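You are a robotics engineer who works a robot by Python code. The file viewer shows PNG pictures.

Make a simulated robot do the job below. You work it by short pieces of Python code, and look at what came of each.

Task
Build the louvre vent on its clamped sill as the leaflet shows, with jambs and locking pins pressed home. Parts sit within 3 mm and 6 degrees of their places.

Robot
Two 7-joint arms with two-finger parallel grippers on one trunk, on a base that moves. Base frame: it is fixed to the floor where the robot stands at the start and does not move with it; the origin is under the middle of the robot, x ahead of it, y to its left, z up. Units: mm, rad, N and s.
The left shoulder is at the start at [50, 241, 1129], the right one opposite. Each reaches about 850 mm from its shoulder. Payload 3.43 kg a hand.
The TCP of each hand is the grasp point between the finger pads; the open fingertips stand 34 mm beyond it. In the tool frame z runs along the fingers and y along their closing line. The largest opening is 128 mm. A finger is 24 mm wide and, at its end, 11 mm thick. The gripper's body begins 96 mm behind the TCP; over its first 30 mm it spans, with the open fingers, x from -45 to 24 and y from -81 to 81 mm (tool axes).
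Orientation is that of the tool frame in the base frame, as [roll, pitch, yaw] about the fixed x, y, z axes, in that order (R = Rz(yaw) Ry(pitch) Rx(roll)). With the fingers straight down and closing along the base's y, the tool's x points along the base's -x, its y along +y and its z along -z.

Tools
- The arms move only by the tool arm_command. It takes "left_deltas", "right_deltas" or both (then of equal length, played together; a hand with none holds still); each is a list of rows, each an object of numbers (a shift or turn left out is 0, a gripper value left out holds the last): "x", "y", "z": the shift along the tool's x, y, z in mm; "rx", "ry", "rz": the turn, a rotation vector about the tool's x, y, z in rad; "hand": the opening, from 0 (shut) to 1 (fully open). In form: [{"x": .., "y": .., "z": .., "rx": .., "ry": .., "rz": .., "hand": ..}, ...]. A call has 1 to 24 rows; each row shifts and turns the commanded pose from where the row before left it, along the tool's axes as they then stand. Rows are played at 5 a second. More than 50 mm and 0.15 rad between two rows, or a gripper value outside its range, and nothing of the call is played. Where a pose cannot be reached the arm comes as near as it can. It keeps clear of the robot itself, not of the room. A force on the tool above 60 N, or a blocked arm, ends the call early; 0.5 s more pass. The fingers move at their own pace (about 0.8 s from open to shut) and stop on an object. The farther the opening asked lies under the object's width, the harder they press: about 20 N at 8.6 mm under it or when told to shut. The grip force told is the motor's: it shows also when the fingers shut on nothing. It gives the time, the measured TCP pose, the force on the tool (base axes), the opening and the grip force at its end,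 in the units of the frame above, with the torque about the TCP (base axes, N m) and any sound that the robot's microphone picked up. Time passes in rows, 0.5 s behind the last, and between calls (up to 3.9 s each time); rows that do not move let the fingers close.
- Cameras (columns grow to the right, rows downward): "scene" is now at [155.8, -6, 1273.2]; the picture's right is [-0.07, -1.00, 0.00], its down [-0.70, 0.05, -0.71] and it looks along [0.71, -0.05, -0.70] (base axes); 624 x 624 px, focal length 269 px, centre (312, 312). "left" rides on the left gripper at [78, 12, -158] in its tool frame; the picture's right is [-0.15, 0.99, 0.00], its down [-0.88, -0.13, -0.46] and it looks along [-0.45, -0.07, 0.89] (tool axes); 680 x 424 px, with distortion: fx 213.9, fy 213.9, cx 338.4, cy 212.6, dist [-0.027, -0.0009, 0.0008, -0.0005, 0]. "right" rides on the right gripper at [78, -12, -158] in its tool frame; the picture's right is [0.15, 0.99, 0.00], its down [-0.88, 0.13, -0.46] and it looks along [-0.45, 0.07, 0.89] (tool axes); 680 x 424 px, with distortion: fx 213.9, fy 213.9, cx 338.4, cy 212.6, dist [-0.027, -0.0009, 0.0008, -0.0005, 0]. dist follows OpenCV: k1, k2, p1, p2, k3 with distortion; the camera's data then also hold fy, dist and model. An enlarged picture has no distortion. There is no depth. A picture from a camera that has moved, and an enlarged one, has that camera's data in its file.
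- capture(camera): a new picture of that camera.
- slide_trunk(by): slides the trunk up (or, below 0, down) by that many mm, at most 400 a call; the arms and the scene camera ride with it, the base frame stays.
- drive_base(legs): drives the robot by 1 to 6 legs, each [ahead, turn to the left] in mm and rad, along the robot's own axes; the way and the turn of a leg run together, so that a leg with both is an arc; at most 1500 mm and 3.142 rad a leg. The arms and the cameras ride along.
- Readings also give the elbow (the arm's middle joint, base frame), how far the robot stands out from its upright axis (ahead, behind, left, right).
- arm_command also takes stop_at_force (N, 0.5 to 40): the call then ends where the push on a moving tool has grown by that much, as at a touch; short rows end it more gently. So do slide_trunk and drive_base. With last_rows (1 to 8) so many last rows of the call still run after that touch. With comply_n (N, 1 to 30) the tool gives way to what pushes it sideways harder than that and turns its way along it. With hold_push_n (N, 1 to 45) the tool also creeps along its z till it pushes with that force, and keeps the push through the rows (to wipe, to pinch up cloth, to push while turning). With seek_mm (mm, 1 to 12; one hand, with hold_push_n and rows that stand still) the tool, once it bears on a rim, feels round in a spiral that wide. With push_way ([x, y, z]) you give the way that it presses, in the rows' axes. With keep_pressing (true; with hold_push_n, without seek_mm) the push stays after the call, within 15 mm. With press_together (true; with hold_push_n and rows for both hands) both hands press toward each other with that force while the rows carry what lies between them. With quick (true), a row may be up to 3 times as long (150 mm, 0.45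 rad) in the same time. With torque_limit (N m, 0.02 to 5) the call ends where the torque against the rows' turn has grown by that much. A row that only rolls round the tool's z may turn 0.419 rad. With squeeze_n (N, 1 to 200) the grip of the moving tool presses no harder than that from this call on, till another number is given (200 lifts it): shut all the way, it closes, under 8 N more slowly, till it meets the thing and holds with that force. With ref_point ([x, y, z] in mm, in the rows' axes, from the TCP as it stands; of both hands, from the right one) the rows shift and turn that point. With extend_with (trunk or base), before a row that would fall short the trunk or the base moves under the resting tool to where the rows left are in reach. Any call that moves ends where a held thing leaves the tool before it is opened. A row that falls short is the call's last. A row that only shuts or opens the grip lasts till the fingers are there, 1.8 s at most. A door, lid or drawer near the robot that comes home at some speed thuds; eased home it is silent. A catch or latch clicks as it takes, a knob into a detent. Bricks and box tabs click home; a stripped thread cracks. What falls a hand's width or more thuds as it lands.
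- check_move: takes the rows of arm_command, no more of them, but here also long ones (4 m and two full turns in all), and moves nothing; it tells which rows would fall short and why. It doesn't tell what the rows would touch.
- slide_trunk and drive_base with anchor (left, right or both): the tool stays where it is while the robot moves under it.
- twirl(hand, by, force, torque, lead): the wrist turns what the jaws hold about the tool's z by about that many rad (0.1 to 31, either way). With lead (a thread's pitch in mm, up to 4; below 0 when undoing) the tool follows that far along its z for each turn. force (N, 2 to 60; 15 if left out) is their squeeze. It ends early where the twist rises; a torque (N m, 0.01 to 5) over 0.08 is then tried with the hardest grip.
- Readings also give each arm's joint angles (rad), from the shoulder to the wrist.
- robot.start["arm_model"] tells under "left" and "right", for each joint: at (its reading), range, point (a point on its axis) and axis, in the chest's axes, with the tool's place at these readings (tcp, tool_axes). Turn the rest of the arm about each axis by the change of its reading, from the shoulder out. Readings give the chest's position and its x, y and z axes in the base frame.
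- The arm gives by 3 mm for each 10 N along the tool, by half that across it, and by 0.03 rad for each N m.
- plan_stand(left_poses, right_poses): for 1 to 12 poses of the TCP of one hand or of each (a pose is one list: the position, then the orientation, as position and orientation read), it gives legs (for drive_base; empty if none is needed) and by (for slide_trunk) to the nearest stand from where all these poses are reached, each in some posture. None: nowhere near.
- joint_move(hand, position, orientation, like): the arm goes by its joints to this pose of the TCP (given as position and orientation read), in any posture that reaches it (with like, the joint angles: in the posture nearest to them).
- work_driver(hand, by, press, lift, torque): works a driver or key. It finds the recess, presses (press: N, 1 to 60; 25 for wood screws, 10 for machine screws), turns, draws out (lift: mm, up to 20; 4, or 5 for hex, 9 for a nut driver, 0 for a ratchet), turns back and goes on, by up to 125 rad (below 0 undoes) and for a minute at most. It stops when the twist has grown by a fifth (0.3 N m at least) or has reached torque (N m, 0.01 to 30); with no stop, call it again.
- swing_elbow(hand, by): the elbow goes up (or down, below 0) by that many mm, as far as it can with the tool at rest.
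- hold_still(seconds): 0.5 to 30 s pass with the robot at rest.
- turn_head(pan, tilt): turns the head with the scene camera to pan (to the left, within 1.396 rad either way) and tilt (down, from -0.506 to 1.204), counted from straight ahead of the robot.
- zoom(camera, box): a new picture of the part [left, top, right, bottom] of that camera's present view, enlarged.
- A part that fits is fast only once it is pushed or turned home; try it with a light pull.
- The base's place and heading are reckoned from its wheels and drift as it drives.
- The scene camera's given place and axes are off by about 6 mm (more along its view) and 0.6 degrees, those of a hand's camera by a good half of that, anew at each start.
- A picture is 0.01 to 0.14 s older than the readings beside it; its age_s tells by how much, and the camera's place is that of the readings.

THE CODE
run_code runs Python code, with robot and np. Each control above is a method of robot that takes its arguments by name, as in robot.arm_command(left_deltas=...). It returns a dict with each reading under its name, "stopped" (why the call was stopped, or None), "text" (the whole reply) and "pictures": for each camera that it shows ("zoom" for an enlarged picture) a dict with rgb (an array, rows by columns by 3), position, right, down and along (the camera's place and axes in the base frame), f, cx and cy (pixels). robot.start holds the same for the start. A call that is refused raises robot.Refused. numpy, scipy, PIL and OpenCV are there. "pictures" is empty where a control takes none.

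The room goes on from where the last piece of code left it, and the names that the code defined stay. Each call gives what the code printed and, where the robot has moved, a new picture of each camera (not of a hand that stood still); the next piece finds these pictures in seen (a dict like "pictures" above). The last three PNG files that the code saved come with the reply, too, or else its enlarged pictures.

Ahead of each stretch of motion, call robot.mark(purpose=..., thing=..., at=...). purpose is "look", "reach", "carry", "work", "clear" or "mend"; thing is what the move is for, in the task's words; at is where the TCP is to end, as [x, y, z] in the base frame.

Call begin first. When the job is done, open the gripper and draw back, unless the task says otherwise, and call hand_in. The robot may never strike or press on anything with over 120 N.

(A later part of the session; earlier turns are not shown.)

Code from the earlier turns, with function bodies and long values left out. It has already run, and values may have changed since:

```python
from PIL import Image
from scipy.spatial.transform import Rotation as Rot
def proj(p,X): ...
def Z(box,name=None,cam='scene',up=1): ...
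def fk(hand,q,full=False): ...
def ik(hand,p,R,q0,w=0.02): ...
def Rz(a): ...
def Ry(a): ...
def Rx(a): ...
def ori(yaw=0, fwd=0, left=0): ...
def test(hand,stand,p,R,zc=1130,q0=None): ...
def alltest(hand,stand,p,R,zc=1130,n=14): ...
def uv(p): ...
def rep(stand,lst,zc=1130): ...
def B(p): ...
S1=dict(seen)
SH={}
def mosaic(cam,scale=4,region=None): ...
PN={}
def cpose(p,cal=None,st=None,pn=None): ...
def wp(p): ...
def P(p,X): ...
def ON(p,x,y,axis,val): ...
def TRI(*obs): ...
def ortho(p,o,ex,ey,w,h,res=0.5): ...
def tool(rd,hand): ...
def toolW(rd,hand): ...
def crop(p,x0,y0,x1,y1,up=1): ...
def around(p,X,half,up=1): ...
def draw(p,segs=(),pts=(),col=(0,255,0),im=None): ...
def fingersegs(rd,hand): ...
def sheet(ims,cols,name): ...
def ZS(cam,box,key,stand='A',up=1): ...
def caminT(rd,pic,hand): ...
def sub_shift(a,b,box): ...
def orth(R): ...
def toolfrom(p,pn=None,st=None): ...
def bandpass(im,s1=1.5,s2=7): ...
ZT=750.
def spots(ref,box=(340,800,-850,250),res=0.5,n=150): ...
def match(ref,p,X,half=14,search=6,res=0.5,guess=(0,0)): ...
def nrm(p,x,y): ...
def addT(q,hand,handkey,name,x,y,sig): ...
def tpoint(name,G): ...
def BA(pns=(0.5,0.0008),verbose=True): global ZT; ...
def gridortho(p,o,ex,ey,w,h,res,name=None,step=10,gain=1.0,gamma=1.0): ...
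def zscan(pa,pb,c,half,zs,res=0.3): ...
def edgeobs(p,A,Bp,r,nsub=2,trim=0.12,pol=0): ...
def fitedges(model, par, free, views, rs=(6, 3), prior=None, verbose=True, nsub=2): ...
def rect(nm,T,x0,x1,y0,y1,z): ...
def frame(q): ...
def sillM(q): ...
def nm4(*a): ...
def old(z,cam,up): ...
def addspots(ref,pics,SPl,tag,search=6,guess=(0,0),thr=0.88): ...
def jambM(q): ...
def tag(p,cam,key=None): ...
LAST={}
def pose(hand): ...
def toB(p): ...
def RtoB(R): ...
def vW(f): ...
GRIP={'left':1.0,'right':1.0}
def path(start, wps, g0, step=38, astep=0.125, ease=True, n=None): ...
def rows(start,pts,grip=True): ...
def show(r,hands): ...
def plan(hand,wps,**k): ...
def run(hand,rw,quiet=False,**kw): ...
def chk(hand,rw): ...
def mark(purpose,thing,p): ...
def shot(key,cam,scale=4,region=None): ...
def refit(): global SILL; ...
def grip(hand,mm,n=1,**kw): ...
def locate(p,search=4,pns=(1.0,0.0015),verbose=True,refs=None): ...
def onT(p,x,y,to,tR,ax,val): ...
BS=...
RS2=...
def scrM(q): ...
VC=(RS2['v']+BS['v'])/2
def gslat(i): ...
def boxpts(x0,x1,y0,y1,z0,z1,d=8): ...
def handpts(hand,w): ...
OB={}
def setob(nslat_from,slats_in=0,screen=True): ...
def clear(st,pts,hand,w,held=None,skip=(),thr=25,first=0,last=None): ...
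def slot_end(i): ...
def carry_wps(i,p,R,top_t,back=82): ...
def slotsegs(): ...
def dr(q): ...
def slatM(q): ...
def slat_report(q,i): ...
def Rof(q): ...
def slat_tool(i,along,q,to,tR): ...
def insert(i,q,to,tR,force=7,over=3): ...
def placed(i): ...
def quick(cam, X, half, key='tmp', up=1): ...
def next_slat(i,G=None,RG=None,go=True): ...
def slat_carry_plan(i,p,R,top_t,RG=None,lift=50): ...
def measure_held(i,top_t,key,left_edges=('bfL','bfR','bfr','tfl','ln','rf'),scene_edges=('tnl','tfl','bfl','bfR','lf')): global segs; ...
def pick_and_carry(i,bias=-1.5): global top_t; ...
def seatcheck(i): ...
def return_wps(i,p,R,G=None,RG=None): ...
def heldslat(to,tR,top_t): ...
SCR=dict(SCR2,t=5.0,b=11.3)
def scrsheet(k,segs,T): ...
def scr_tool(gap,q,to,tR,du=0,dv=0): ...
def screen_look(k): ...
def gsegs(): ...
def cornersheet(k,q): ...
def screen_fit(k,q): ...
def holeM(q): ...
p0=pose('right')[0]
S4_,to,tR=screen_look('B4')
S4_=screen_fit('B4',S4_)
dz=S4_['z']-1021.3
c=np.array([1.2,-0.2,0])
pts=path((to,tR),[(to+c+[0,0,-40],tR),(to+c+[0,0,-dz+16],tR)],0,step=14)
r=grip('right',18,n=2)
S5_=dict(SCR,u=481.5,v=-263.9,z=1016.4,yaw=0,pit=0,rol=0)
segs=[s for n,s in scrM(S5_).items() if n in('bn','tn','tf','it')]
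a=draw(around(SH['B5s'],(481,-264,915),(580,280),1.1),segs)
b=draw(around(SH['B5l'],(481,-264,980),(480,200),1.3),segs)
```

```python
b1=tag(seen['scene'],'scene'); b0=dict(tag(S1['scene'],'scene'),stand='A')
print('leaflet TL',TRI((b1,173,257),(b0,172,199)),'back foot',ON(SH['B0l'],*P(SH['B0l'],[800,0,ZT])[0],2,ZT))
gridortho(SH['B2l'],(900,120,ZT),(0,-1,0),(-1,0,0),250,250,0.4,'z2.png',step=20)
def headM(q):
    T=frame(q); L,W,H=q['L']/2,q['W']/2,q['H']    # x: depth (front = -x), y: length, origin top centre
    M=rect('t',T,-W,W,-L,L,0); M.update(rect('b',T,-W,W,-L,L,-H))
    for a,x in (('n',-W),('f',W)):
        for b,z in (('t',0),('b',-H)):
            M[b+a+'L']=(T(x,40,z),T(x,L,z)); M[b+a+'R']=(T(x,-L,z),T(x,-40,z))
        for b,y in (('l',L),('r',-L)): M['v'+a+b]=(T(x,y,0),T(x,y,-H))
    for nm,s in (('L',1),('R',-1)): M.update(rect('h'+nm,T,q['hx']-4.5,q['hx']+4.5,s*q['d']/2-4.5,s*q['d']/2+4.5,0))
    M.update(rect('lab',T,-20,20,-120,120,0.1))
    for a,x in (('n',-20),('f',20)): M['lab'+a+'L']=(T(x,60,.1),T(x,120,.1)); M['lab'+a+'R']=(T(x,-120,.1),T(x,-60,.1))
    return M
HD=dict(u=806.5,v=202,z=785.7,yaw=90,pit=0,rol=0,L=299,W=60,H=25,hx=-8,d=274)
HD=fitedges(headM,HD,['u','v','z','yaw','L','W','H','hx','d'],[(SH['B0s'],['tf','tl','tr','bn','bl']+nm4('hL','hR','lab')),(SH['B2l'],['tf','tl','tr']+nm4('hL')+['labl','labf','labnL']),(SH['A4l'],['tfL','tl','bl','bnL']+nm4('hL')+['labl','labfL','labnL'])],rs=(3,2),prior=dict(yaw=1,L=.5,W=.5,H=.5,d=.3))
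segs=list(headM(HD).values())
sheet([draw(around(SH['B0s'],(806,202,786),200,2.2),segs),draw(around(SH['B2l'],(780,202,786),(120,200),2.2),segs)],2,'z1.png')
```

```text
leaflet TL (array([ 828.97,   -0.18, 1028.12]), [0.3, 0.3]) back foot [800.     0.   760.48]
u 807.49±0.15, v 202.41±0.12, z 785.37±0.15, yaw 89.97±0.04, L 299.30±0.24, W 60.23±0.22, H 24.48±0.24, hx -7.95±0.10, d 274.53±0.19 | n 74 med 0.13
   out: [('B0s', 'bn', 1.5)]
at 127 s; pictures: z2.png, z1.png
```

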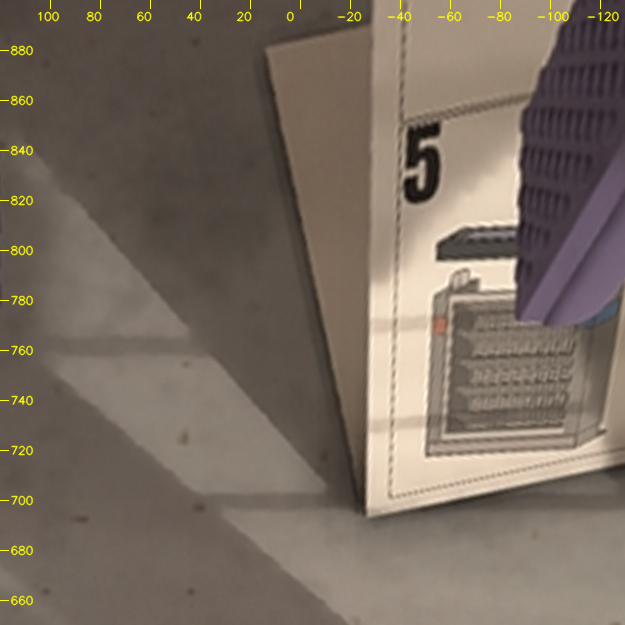

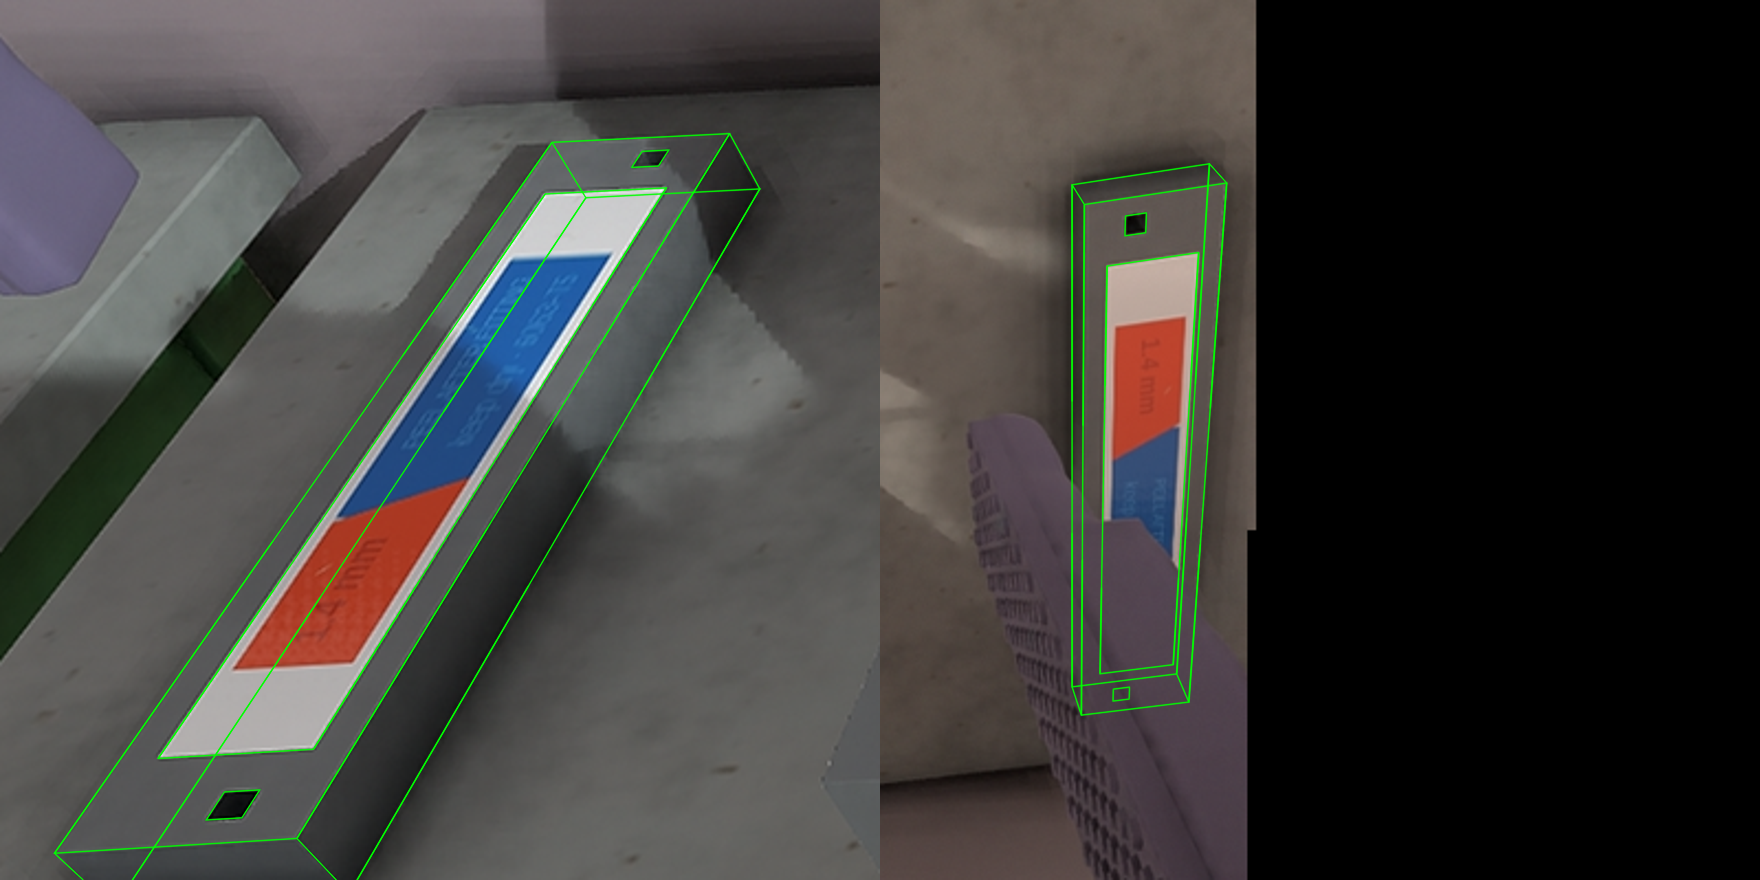

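```python
THH=32.; RH=ori(180,THH); GH=np.array([HD['u']-12.1,HD['v'],798.7]); DT=92
preH=GH-RH[:,2]*72+[0,0,DT]
sl=pose('left'); sr=pose('right'); print(sl[0],sr[0],preH)
n=24; w=np.minimum(1,np.minimum((np.arange(n)+1.1)/2,(np.arange(n)[::-1]+.9)/2)); s=np.cumsum(w)/w.sum()
e=s*s*(3-2*s)*0.6+0.4*s; ctrl=np.array([640,190,1150.])
R0err=sl[1]@ori(0,10).T
ptsL=[((1-t)**2*sl[0]+2*t*(1-t)*ctrl+t*t*preH, Rot.from_rotvec((1-a)*Rot.from_matrix(R0err).as_rotvec()).as_matrix()@ori(180*a,10+(THH-10)*a),(64+(92-64)*a)/128) for a,t in zip(s,e)]
PKR=np.array([520,-610,1175.])
ptsR=path(sr,[(sr[0]+[0,0,70],sr[1],None,35),(np.array([500,-470,1165.]),ori(-45,5),None,60),(PKR,ori(0,10))],GRIP['right'],step=28,astep=0.1)
print(len(ptsR)); ptsR+= [ptsR[-1]]*(n-len(ptsR))
setob(5,screen=False); OB['vent']=(476,541,-413,-114,786,1018); OB['leaflet']=(693,890,-440,15,ZT,1030); OB['head']=(658,957,172,233,ZT,785.5); OB['table2']=(100,1000,330,900,700,830)
clear(sl,ptsL,'left',90,thr=70); clear(sr,ptsR,'right',18,thr=70,first=1)
rl,rr=rows(sl,ptsL),rows(sr,ptsR,False)
print(max(np.linalg.norm([x['rx'],x['ry'],x['rz']]) for x in rl))
print(robot.check_move(left_deltas=rl,right_deltas=rr)['text'])
print('neighbour bench edge',ON(b1,109,298,2,800),ON(b1,0,490,2,800))
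```

```text
[ 548.62   41.3  1186.43] [ 482.12 -264.67 1042.82] [757.23 202.41 951.76]
20
clear: {}
clear: {'fing/bluet': (68.0, 6), 'fing/vent': (5.3, 1)}
0.13785047057654232
every row is in reach
neighbour bench edge [970.61 329.27 800.  ] [429.21 275.85 800.  ]
at 127 s; pictures: scene
```

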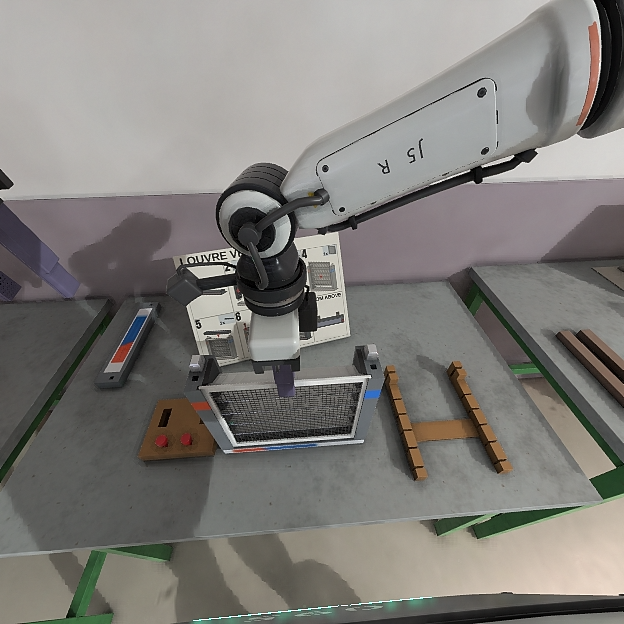

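```python
mark('reach','head',GH)
r=robot.arm_command(left_deltas=rl,right_deltas=rr); GRIP['left']=rl[-1]['hand']; show(r,['left','right'])
if not r['stopped']:
    r=robot.slide_trunk(by=-DT); show(r,['left','right']); LAST['r']=r
shot('B6l','left',3,(150,0,520,290)); locate(SH['B6l']); st=toolfrom(SH['B6l']); print(st[0],GH-RH[:,2]*72)
Image.fromarray(draw(SH['B6l'],headM(HD).values())).save('z1.png')
```

```text
t 133.0 stopped: None
  left TCP [756.45 204.52 952.18] ypr [179.87 -31.96  -0.28] F [0.85 0.1  0.7 ] M [-0.01  0.02  0.  ] w 91.8 gf 0.1 q [ 1.42  1.02 -1.57  1.09 -1.62  0.87  0.09]
  right TCP [ 519.92 -608.77 1176.37] ypr [-0.16 -9.88 -0.33] F [ 0.1  -0.02  0.4 ] M [ 0.03 -0.02  0.  ] w 18.4 gf 0.0 q [ 2.36  1.13 -1.89  1.93 -1.25  1.71 -2.36]
  | left joints allow a turn about the tool's z of: [2.967, -2.793]
  | right joints allow a turn about the tool's z of: [5.411, -0.524]
  | chest position: [171.1, -255.5, 1223.0]
t 134.7 stopped: None
  left TCP [754.96 202.67 860.93] ypr [179.82 -32.1   -0.29] F [-0.02 -0.1  -0.4 ] M [-0.01 -0.05  0.01] w 91.8 gf 0.0 q [ 1.43  1.02 -1.58  1.09 -1.62  0.86  0.08]
  right TCP [ 519.27 -609.75 1086.52] ypr [-0.12 -9.97 -0.37] F [0.53 0.07 0.3 ] M [-0.03  0.01 -0.03] w 18.4 gf 0.0 q [ 2.37  1.13 -1.9   1.94 -1.25  1.7  -2.36]
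  | chest position: [173.9, -255.7, 1133.0]
B6l 9 spots, pn [ 2.1  -0.93  0.58] [-1.16 -1.11 -0.49] med res 0.12
[756.92 201.01 861.51] [757.23 202.41 859.76]
at 135 s; pictures: scene, right, left, z1.png
```

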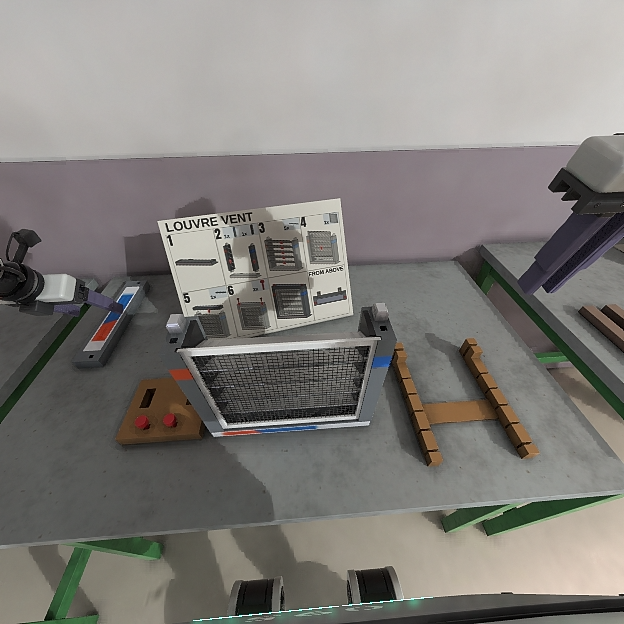

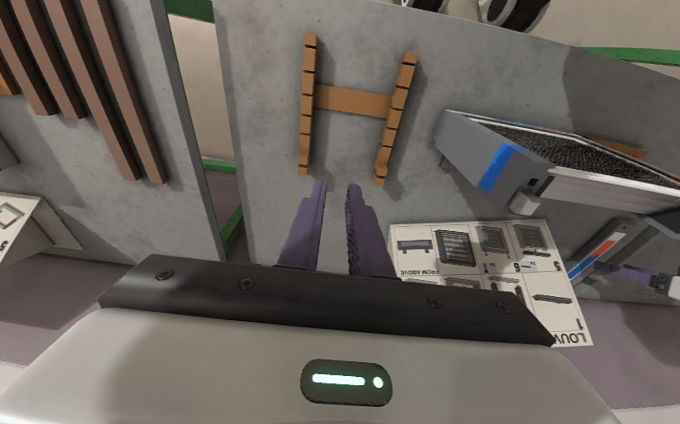

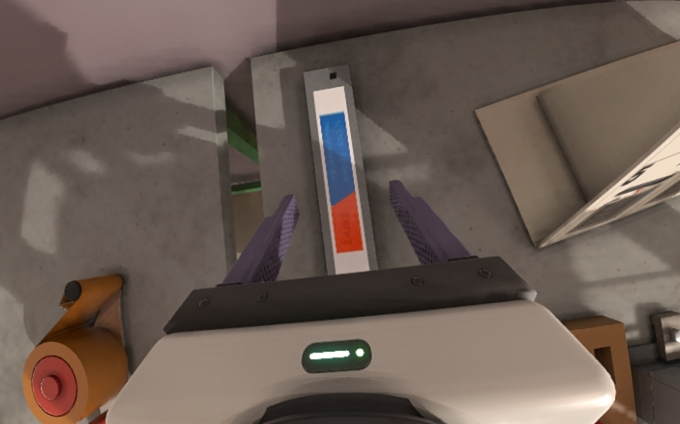

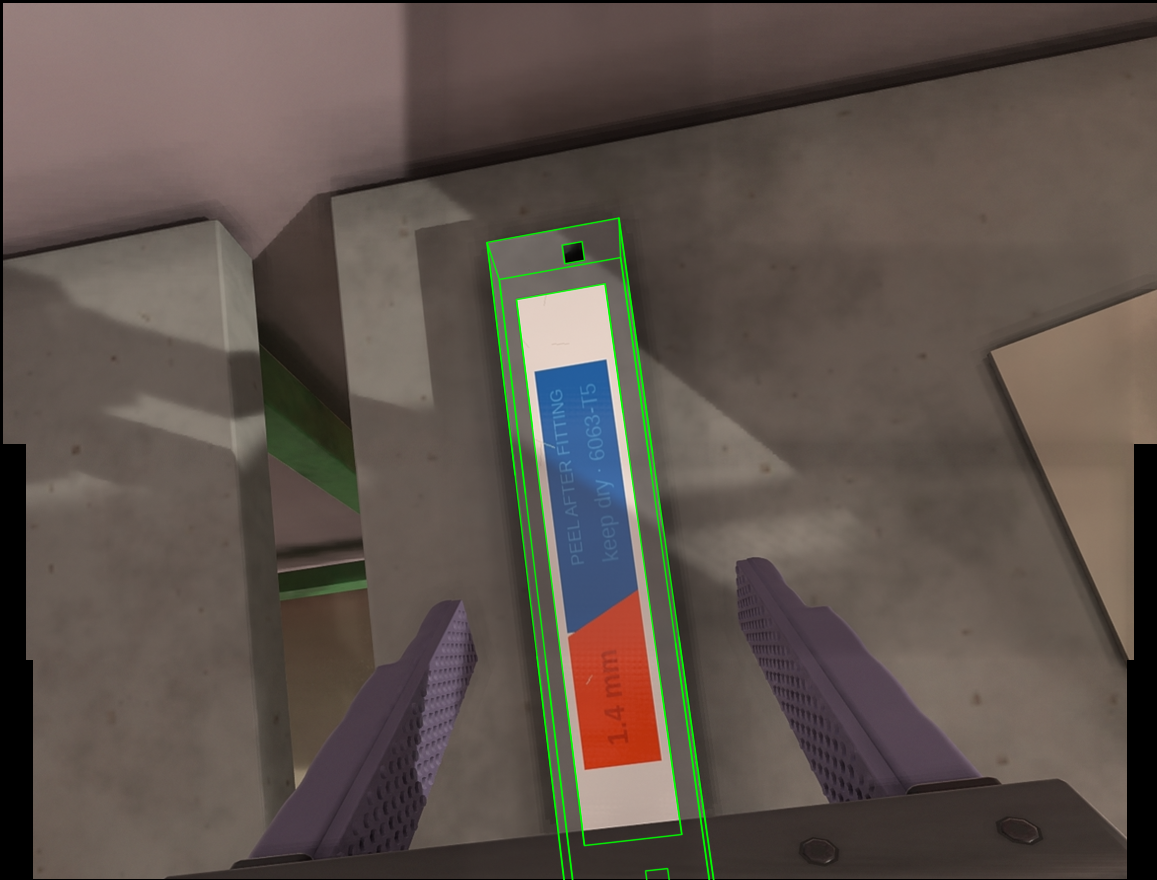

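```python
GH[2]=799.0
pts=path(st,[(GH-RH[:,2]*35,RH,80,10),(GH,RH,78)],GRIP['left'],step=18)
r=run('left',rows(st,pts))
p,R=pose('left')
if np.linalg.norm(r['left_force'])<4 and p[2]<803: r=grip('left',0)
shot('B7l','left',3,(150,0,520,290)); locate(SH['B7l']); to,tR=toolfrom(SH['B7l']); print(to)
shot('B7s','scene',5,(40,240,200,400)); locate(SH['B7s'])
HD1=fitedges(headM,HD,['u','v','yaw'],[(SH['B7l'],['tfR','tnR','tr','labr','labnR','labfR']+nm4('hR'))],rs=(4,2),prior=dict(yaw=1))
Image.fromarray(draw(SH['B7l'],headM(HD1).values())).save('z1.png')
```

```text
t 137.0 stopped: None
  left TCP [793.29 205.27 797.39] ypr [-179.59  -31.82    0.28] F [-0.12  0.34 -0.7 ] M [-0.01  0.    0.01] w 78.1 gf 0.1 q [ 1.3   0.78 -1.53  0.68 -1.5   0.78 -0.13]
  | left joints allow a turn about the tool's z of: [2.793, -3.142]
  | chest position: [174.0, -255.6, 1133.0]
t 138.0 stopped: None
  left TCP [793.3  204.91 797.48] ypr [-179.59  -31.81    0.23] F [ 1.16  0.12 -0.3 ] M [-0.07  0.01  0.01] w 60.0 gf 19.7 q [ 1.3   0.78 -1.53  0.69 -1.5   0.78 -0.13]
  | left joints allow a turn about the tool's z of: [2.793, -3.142]
  | chest position: [174.0, -255.6, 1133.0]
B7l 9 spots, pn [ 1.99 -1.37  0.73] [-0.37 -1.   -1.17] med res 0.13
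[795.07 202.97 798.21]
B7s 37 spots, pn [-0.6   1.1   0.04] [-0.55 -0.46 -0.98] med res 0.12
u 807.26±0.10, v 203.26±0.28, yaw 90.01±0.15 | n 20 med 0.06
   out: []
at 138 s; pictures: scene, left, z1.png
```

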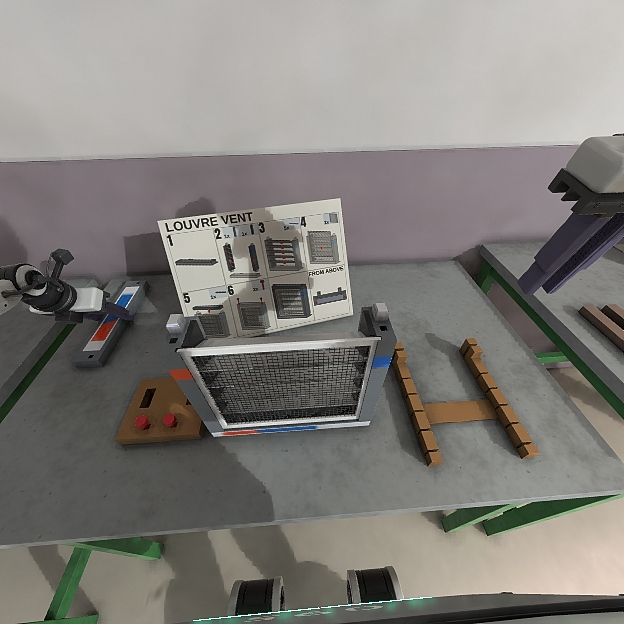

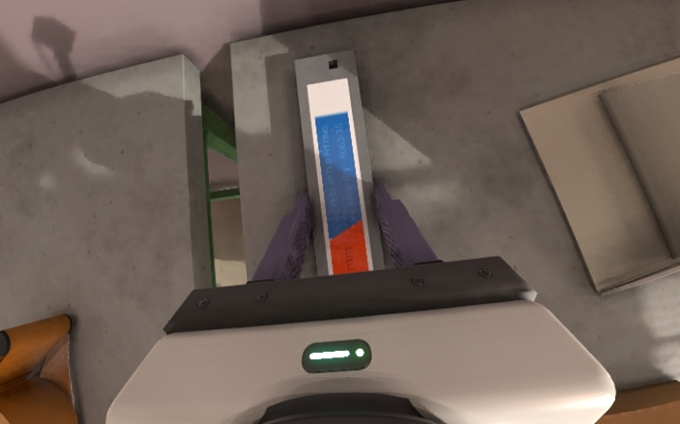

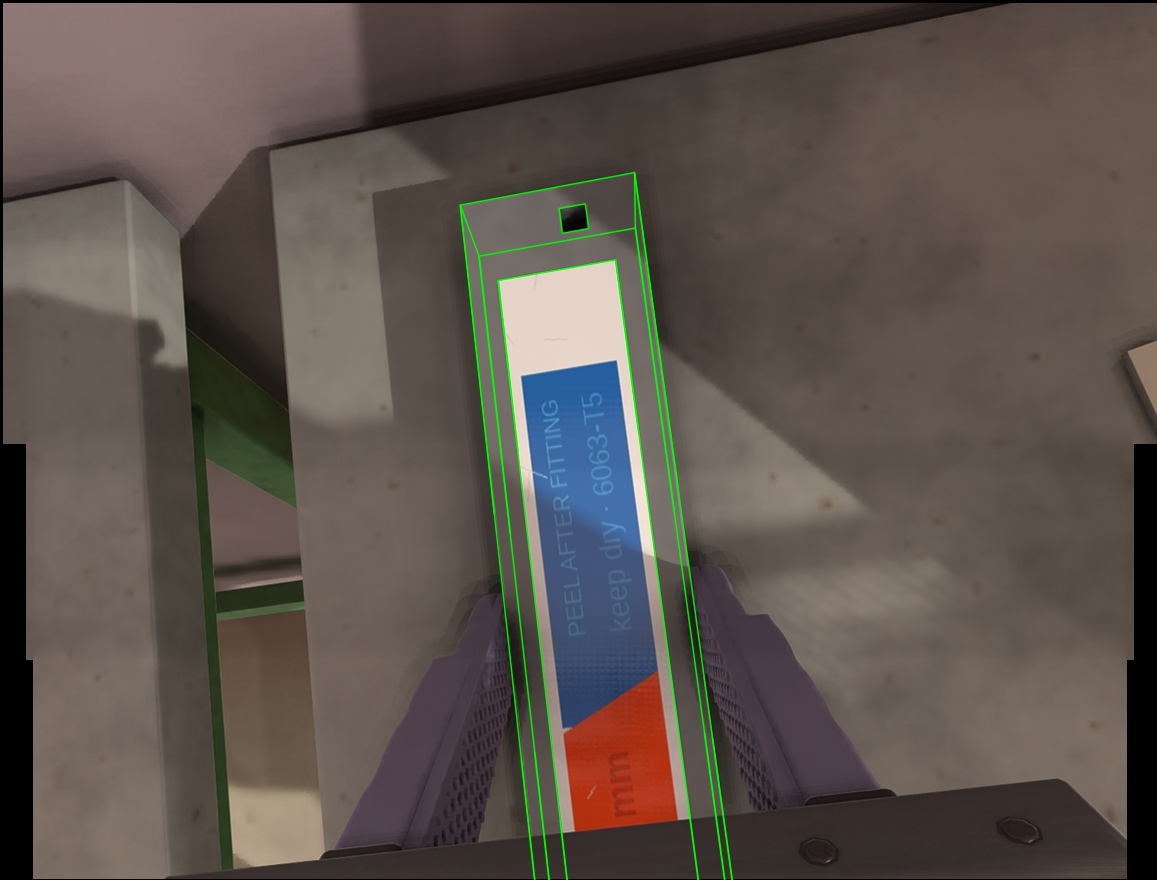

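```python
ho_t=tR.T@(np.array([HD1['u'],HD1['v'],HD1['z']])-to); hR_t=tR.T@Rof(HD1)
HU=(RS2['u']+BS['u'])/2-11.0+7.95; print(HU,VC)
def head_tool(c,yaw,o_t=None,R_t=None):
    R=Rz(yaw)@(hR_t if R_t is None else R_t).T; return np.array(c,float)-R@(ho_t if o_t is None else o_t),R
c0=np.array([HD1['u'],HD1['v'],HD1['z']])
wps=[(*head_tool(c0+[-2,0,50],90),None,25),(*head_tool([640,150,1040],62),None,90),(*head_tool([530,-40,1115],20),None,80),(*head_tool([HU,VC,1102],0),None,28),(*head_tool([HU,VC,1071],0),)]
pts=path((to,tR),wps,0,step=40,astep=0.12)
held=boxpts(-30,30,-150,150,-25,0,8)@hR_t.T+ho_t
OB['rhand']=(380,580,-700,-540,1050,1330)
clear((to,tR),pts,'left',60,held,thr=60,first=1); rw=rows((to,tR),pts,False); chk('left',rw); print(np.array([a[0] for a in pts]).T.round())
q=around(SH['B0s'],(520,-401,1028),45,5); z=around(SH['B0l'],(520,-127,1028),60,4); 
ts=[]
for v in (RS2['v'],BS['v']):
    for zz in (1017.8,1037.8): ts+=list(rect('a',lambda x,y,z:np.array([x,y,z]),510.3,531.3,v-8.3,v+8.3,zz).values())
sheet([draw(q,ts),draw(z,ts)],2,'z1.png')
```

```text
505.63547144860576 -263.88608169293843
clear: {'fing/table': (22.8, 1), 'fing/redt': (48.1, 17), 'fing/vent': (30.6, 21), 'fing/head': (-0.8, 1), 'held/table': (20.2, 1), 'held/red': (28.0, 21), 'held/blue': (28.0, 21), 'held/redt': (6.0, 21), 'held/bluet': (6.0, 21), 'held/leaflet': (-5.8, 9), 'held/vent': (28.0, 21), 'held/head': (-4.8, 1)}
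22 rows: every row is in reach
[[ 795.  792.  773.  749.  724.  700.  676.  652.  629.  607.  589.  572.  556.  541.  529.  521.  517.  513.  510.  506.  505.  505.]
 [ 203.  202.  197.  190.  183.  176.  169.  156.  137.  112.   84.   55.   25.   -9.  -46.  -84. -123. -162. -201. -239. -251. -252.]
 [ 811.  840.  874.  904.  934.  964.  994. 1022. 1047. 1067. 1082. 1094. 1106. 1116. 1122. 1124. 1122. 1120. 1118. 1113. 1093. 1084.]]
at 138 s; pictures: scene, z1.png
```

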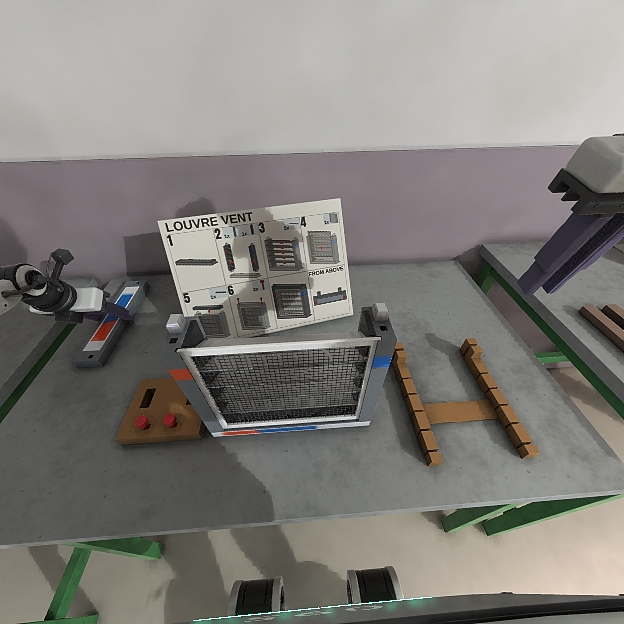

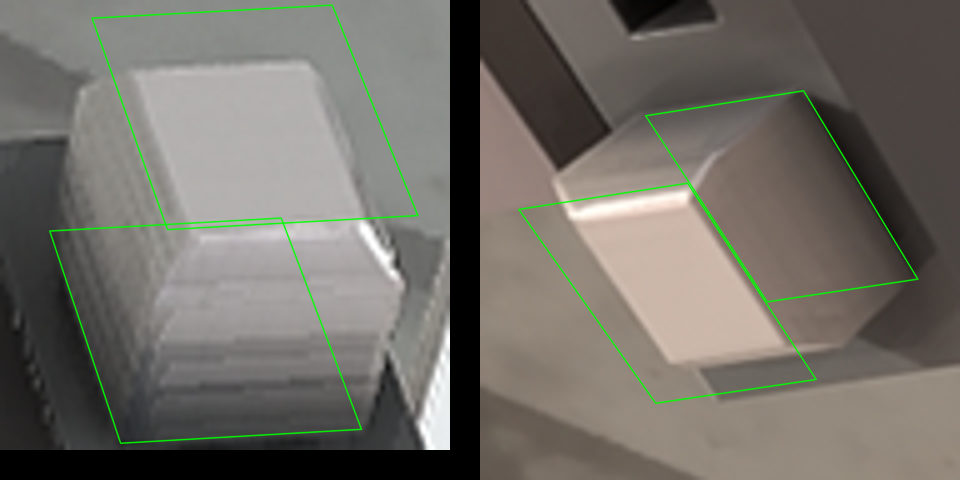

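```python
OB.pop('head')
wps=[(*head_tool(c0+[-2,0,50],90),None,25),(*head_tool([625,175,1075],66),None,80),(*head_tool([525,-40,1112],18),None,80),(*head_tool([HU,VC,1096],0),None,26),(*head_tool([HU,VC,1068],0),)]
pts=path((to,tR),wps,0,step=40,astep=0.12)
clear((to,tR),pts,'left',60,held,thr=60,first=1); rw=rows((to,tR),pts,False); chk('left',rw)
```

```text
clear: {'fing/table': (23.2, 1), 'fing/redt': (43.1, 18), 'fing/vent': (27.6, 22), 'held/table': (20.6, 1), 'held/red': (25.0, 22), 'held/blue': (25.0, 22), 'held/redt': (3.0, 22), 'held/bluet': (3.0, 22), 'held/leaflet': (24.4, 10), 'held/vent': (25.0, 22)}
23 rows: every row is in reach
at 138 s; pictures: scene
```

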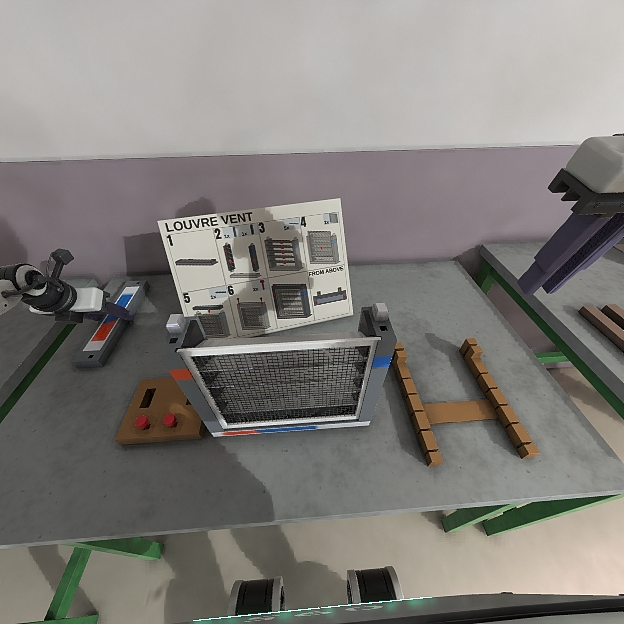

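```python
wps[-1]=(*head_tool([HU,VC,1073],0),); wps[-2]=(*head_tool([HU,VC,1100],0),None,26)
pts=path((to,tR),wps,0,step=40,astep=0.12); rw=rows((to,tR),pts,False)
mark('carry','head',head_tool([HU,VC,1042.8],0)[0])
r=run('left',rw)
def head_look(k):
    shot(k+'s','scene',4,(110,260,450,470)); shot(k+'l','left',3,(130,0,540,280)); shot(k+'r','right',3,(380,20,680,290))
    for c in 'srl': locate(SH[k+c])
    to,tR=toolfrom(SH[k+'l']); o=to+tR@ho_t; y,pit,rol=Rot.from_matrix(tR@hR_t).as_euler('ZYX',degrees=True)
    return dict(HD1,u=o[0],v=o[1],z=o[2],yaw=y,pit=pit,rol=rol,H=25),to,tR
def headsheet(k,q):
    segs=list(headM(q).values()); js=[jambM(j)[n] for j in (RS2,BS) for n in nm4('h','t')]
    def d(z): return draw(z,js,col=(255,0,255),im=draw(z,segs))
    Image.fromarray(d(around(SH[k+'s'],(500,-264,1040),(560,200),1.2))).save('z1.png')
    sheet([d(around(SH[k+'l'],(505,-370,1060),(200,200),1.6)),d(around(SH[k+'r'],(505,-370,1045),(200,200),1.6))],2,'z2.png')
Q,to,tR=head_look('B8'); print({k:round(float(v),2) for k,v in Q.items()}); headsheet('B8',Q)
```

```text
t 143.0 stopped: None
  left TCP [ 503.02 -251.77 1082.16] ypr [ 90.07  -0.05 -31.73] F [-0.8  -0.73 -2.4 ] M [ 0.03 -0.01  0.01] w 60.0 gf 19.5 q [ 1.8   0.72 -1.34  1.91 -1.11  1.34 -0.31]
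  | left joints allow a turn about the tool's z of: [2.793, -4.014]
  | chest position: [173.7, -255.2, 1131.3]
B8s 32 spots, pn [-0.05  0.03  0.21] [0.2  0.09 0.41] med res 0.05
B8r 56 spots, pn [-0.96 -0.09  0.23] [0.32 0.94 1.36] med res 0.11
B8l 53 spots, pn [0.19 1.04 0.15] [-0.71 -1.06  0.22] med res 0.11
{'u': 503.88, 'v': -263.15, 'z': 1069.47, 'yaw': -0.17, 'pit': -0.08, 'rol': 0.07, 'L': 299.3, 'W': 60.23, 'H': 25.0, 'hx': -7.95, 'd': 274.53}
at 143 s; pictures: scene, left, z1.png, z2.png
```

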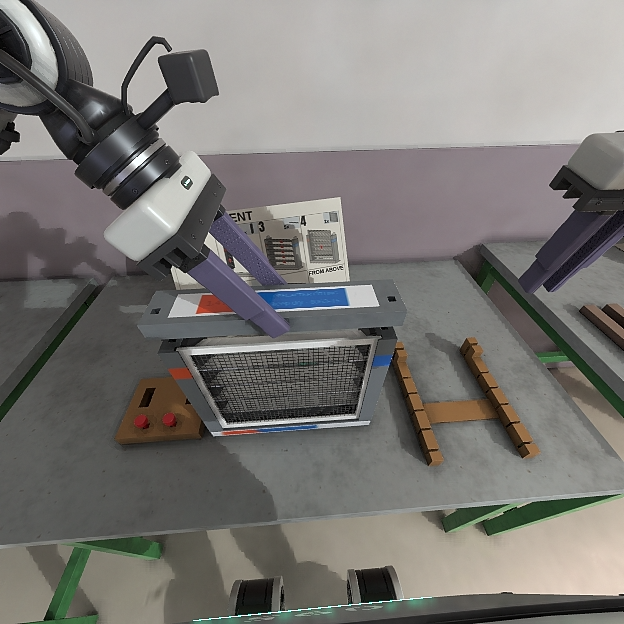

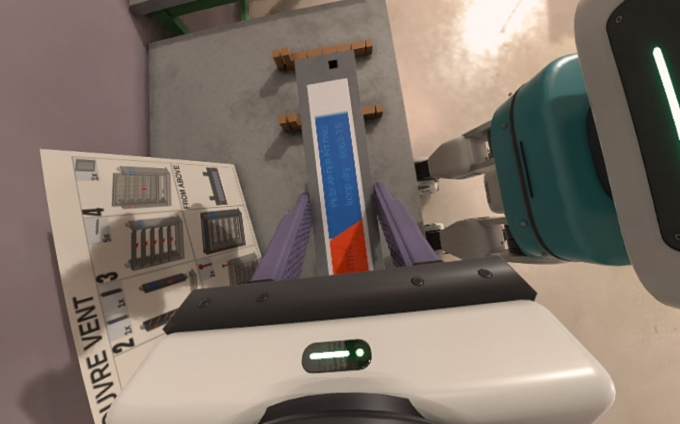

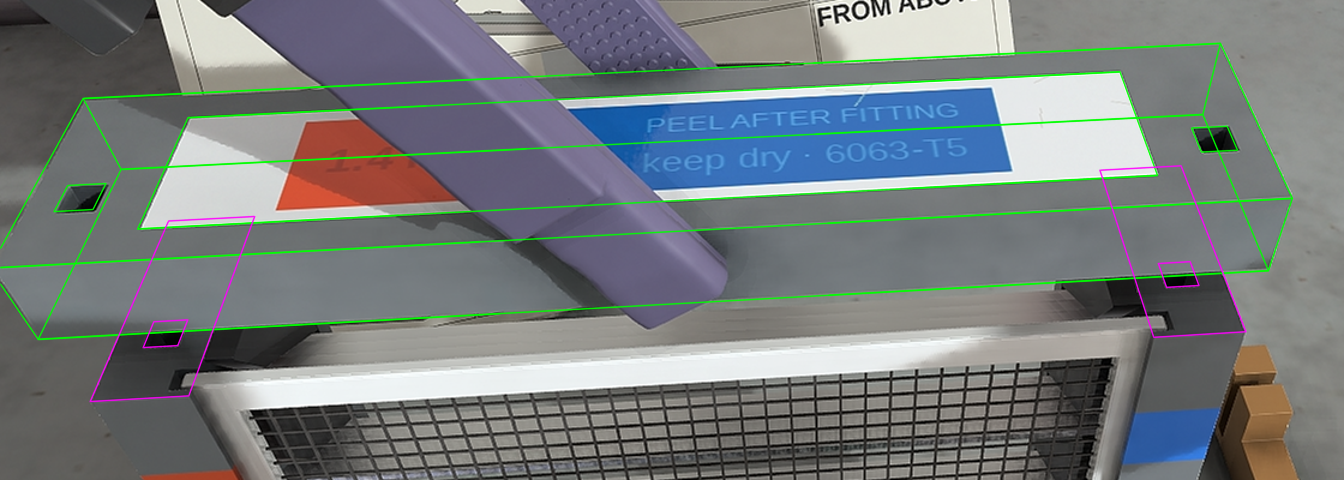

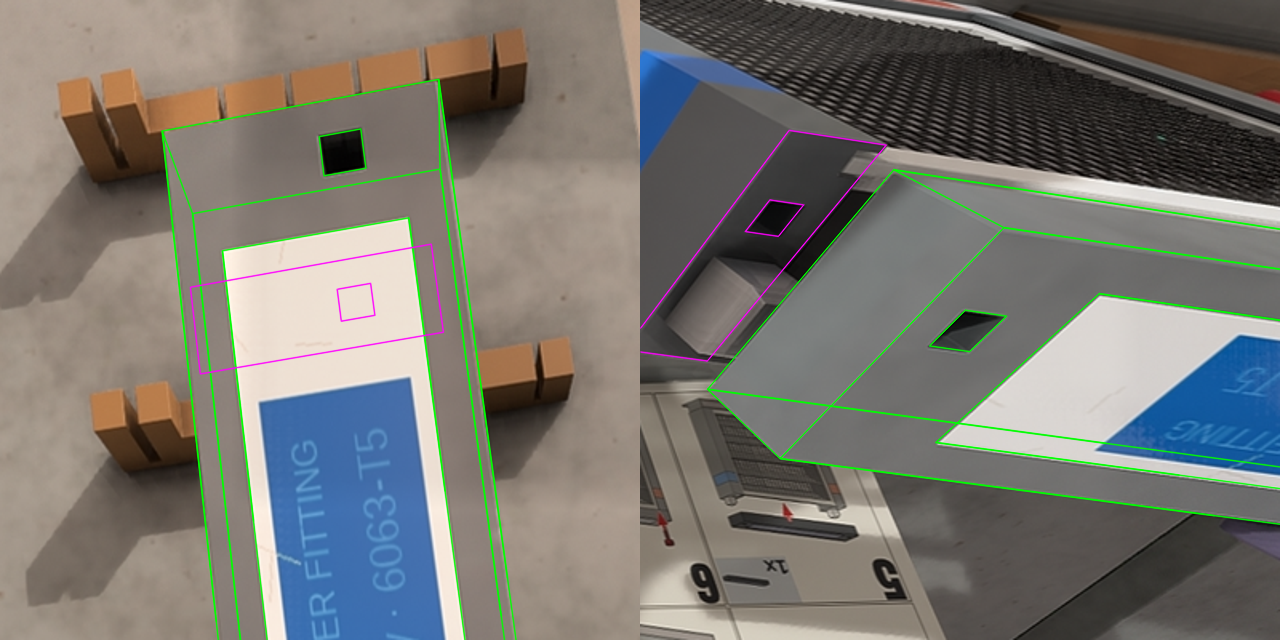

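```python
def head_fit(k,q):
    q=fitedges(headM,q,['u','v','z','yaw','pit','rol'],[(SH[k+'s'],nm4('hL','hR')+['labl','labr','labnL','labnR','labfR','tfR','bnL','bnR']),(SH[k+'l'],['tr','labr','labnR','labfR']+nm4('hR')),(SH[k+'r'],['br','tfR','labr','labnR','labfR']+nm4('hR'))],rs=(3,1.5),prior=dict(yaw=1,pit=1,rol=1))
    T=frame(q)
    for nm,y,j in (('L',q['d']/2,RS2),('R',-q['d']/2,BS)): print(nm,'hole (underside) vs jamb hole',T(q['hx'],y,-25)-[j['u']-11,j['v'],1017.8])
    return q
Q=head_fit('B8',Q)
c=np.array([HU-Q['u'],VC-Q['v'],0]); print(c)
D=Rof(Q).T; o=np.array([Q['u'],Q['v'],Q['z']]); gap=Q['z']-1042.8
def hp(dz): return (o+c+[0,0,-dz]+D@(to-o),D@tR,0)
pts=[hp(z) for z in [2,5]+list(np.arange(9,gap+3,4.2))+[gap+3]]
p0=pose('left')[0]
r=run('left',rows((to,tR),pts,False),stop_at_force=10); print(pose('left')[0]-p0,gap)
```

```text
u 504.15±0.11, v -263.26±0.08, z 1069.13±0.09, yaw -0.27±0.06, pit 0.08±0.23, rol -0.12±0.05 | n 66 med 0.12
   out: []
L hole (underside) vs jamb hole [-0.92  0.65 26.04]
R hole (underside) vs jamb hole [-2.13  0.57 26.64]
[ 1.48 -0.63  0.  ]
t 144.9 stopped: None
  left TCP [ 505.13 -251.42 1057.28] ypr [ 90.26  -0.19 -31.8 ] F [ 0.43 -1.97  4.3 ] M [ 0.13  0.08 -0.12] w 60.0 gf 20.3 q [ 1.75  0.73 -1.38  1.95 -1.16  1.28 -0.31]
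  | left joints allow a turn about the tool's z of: [2.793, -4.189]
  | chest position: [172.9, -254.7, 1132.5]
[  2.11   0.35 -24.87] 26.32752791324333
at 145 s; pictures: scene, left
```

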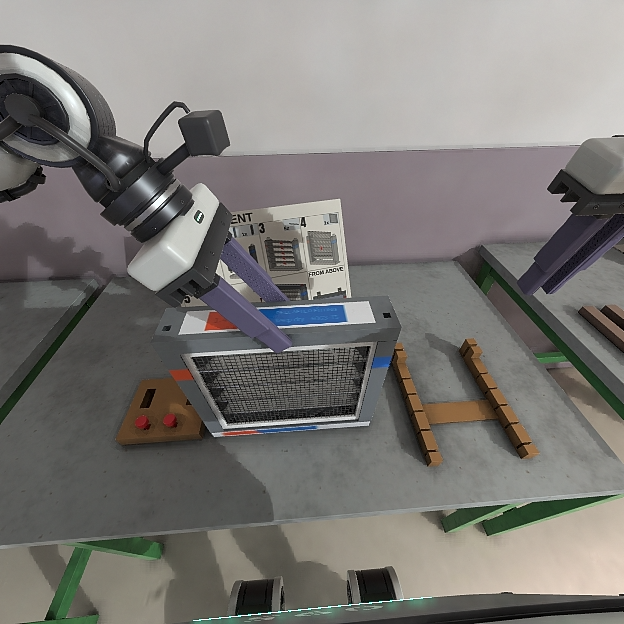

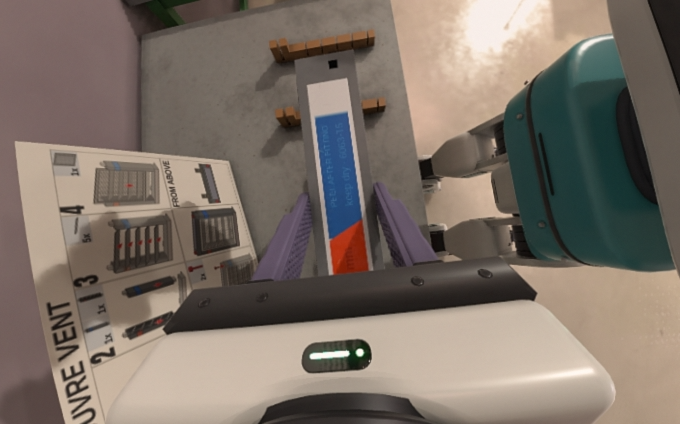

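```python
Q,to,tR=head_look('B9'); Q=head_fit('B9',Q); headsheet('B9',Q)
sheet([around(SH['B9s'],(476,v,1020),(110,80),2.7)['rgb'] for v in (-127,-401)]+[around(SH['B9r'],(505,-413,1020),(110,80),2.7)['rgb']],2,'z3.png')
```

```text
B9s 28 spots, pn [0.04 0.21 0.29] [-0.1   0.32  0.21] med res 0.05
B9r 56 spots, pn [-0.92 -0.07  0.27] [0.2  1.27 1.25] med res 0.10
B9l 52 spots, pn [-0.12 -0.32 -1.71] [-0.26 -0.81  0.41] med res 0.10
u 505.86±0.12, v -264.02±0.07, z 1042.66±0.10, yaw -0.01±0.06, pit 0.19±0.26, rol -0.14±0.05 | n 66 med 0.16
   out: [('B9s', 'bnR', -0.5), ('B9s', 'bnR', -0.6)]
L hole (underside) vs jamb hole [ 0.11 -0.16 -0.45]
R hole (underside) vs jamb hole [ 0.16 -0.23  0.22]
at 145 s; pictures: z1.png, z2.png, z3.png
```

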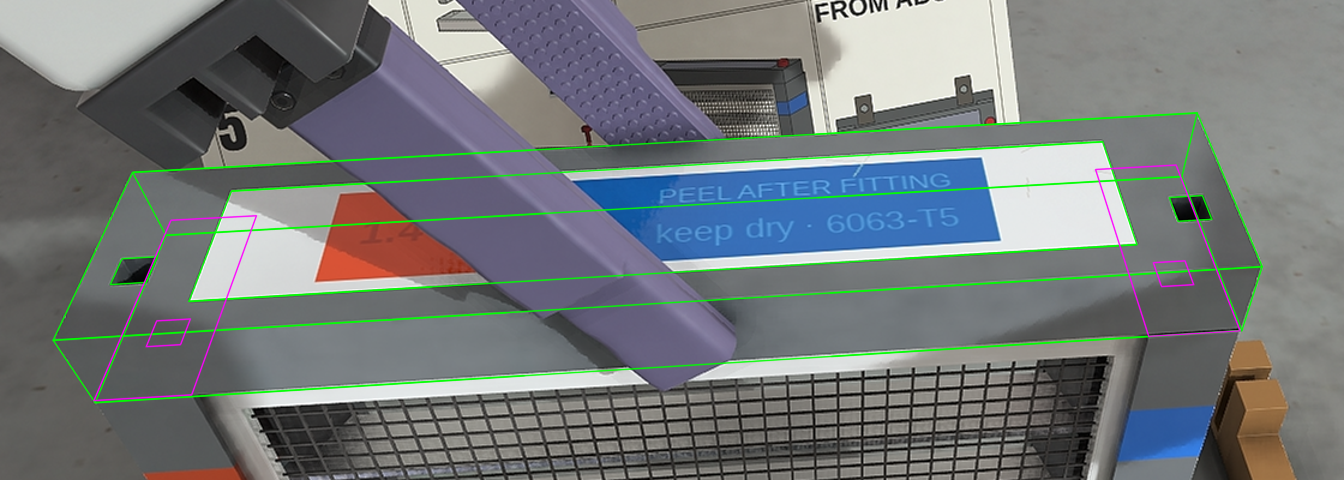

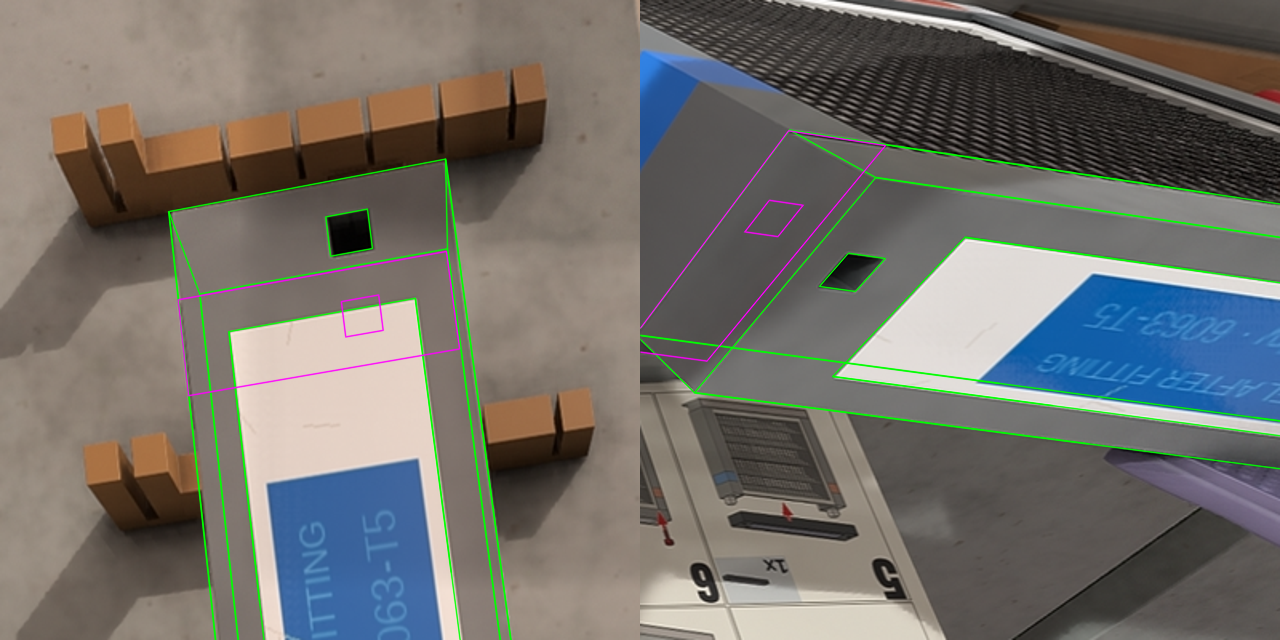

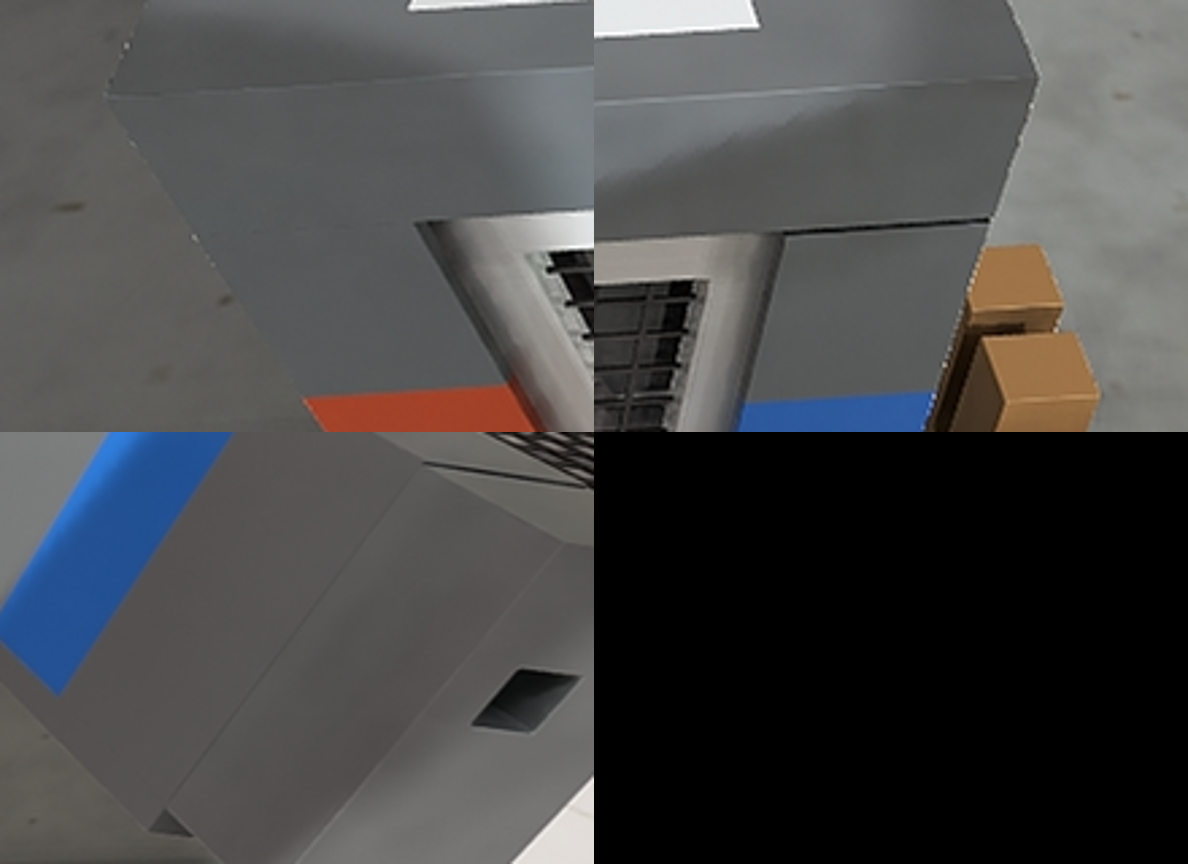

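```python
from skimage import measure as _m
```

```text
Traceback (most recent call last):
  File "code104", line 2, in <module>
    from skimage import measure as _m
ModuleNotFoundError: No module named 'skimage'
at 145 s; pictures: none, as the robot has not moved
```

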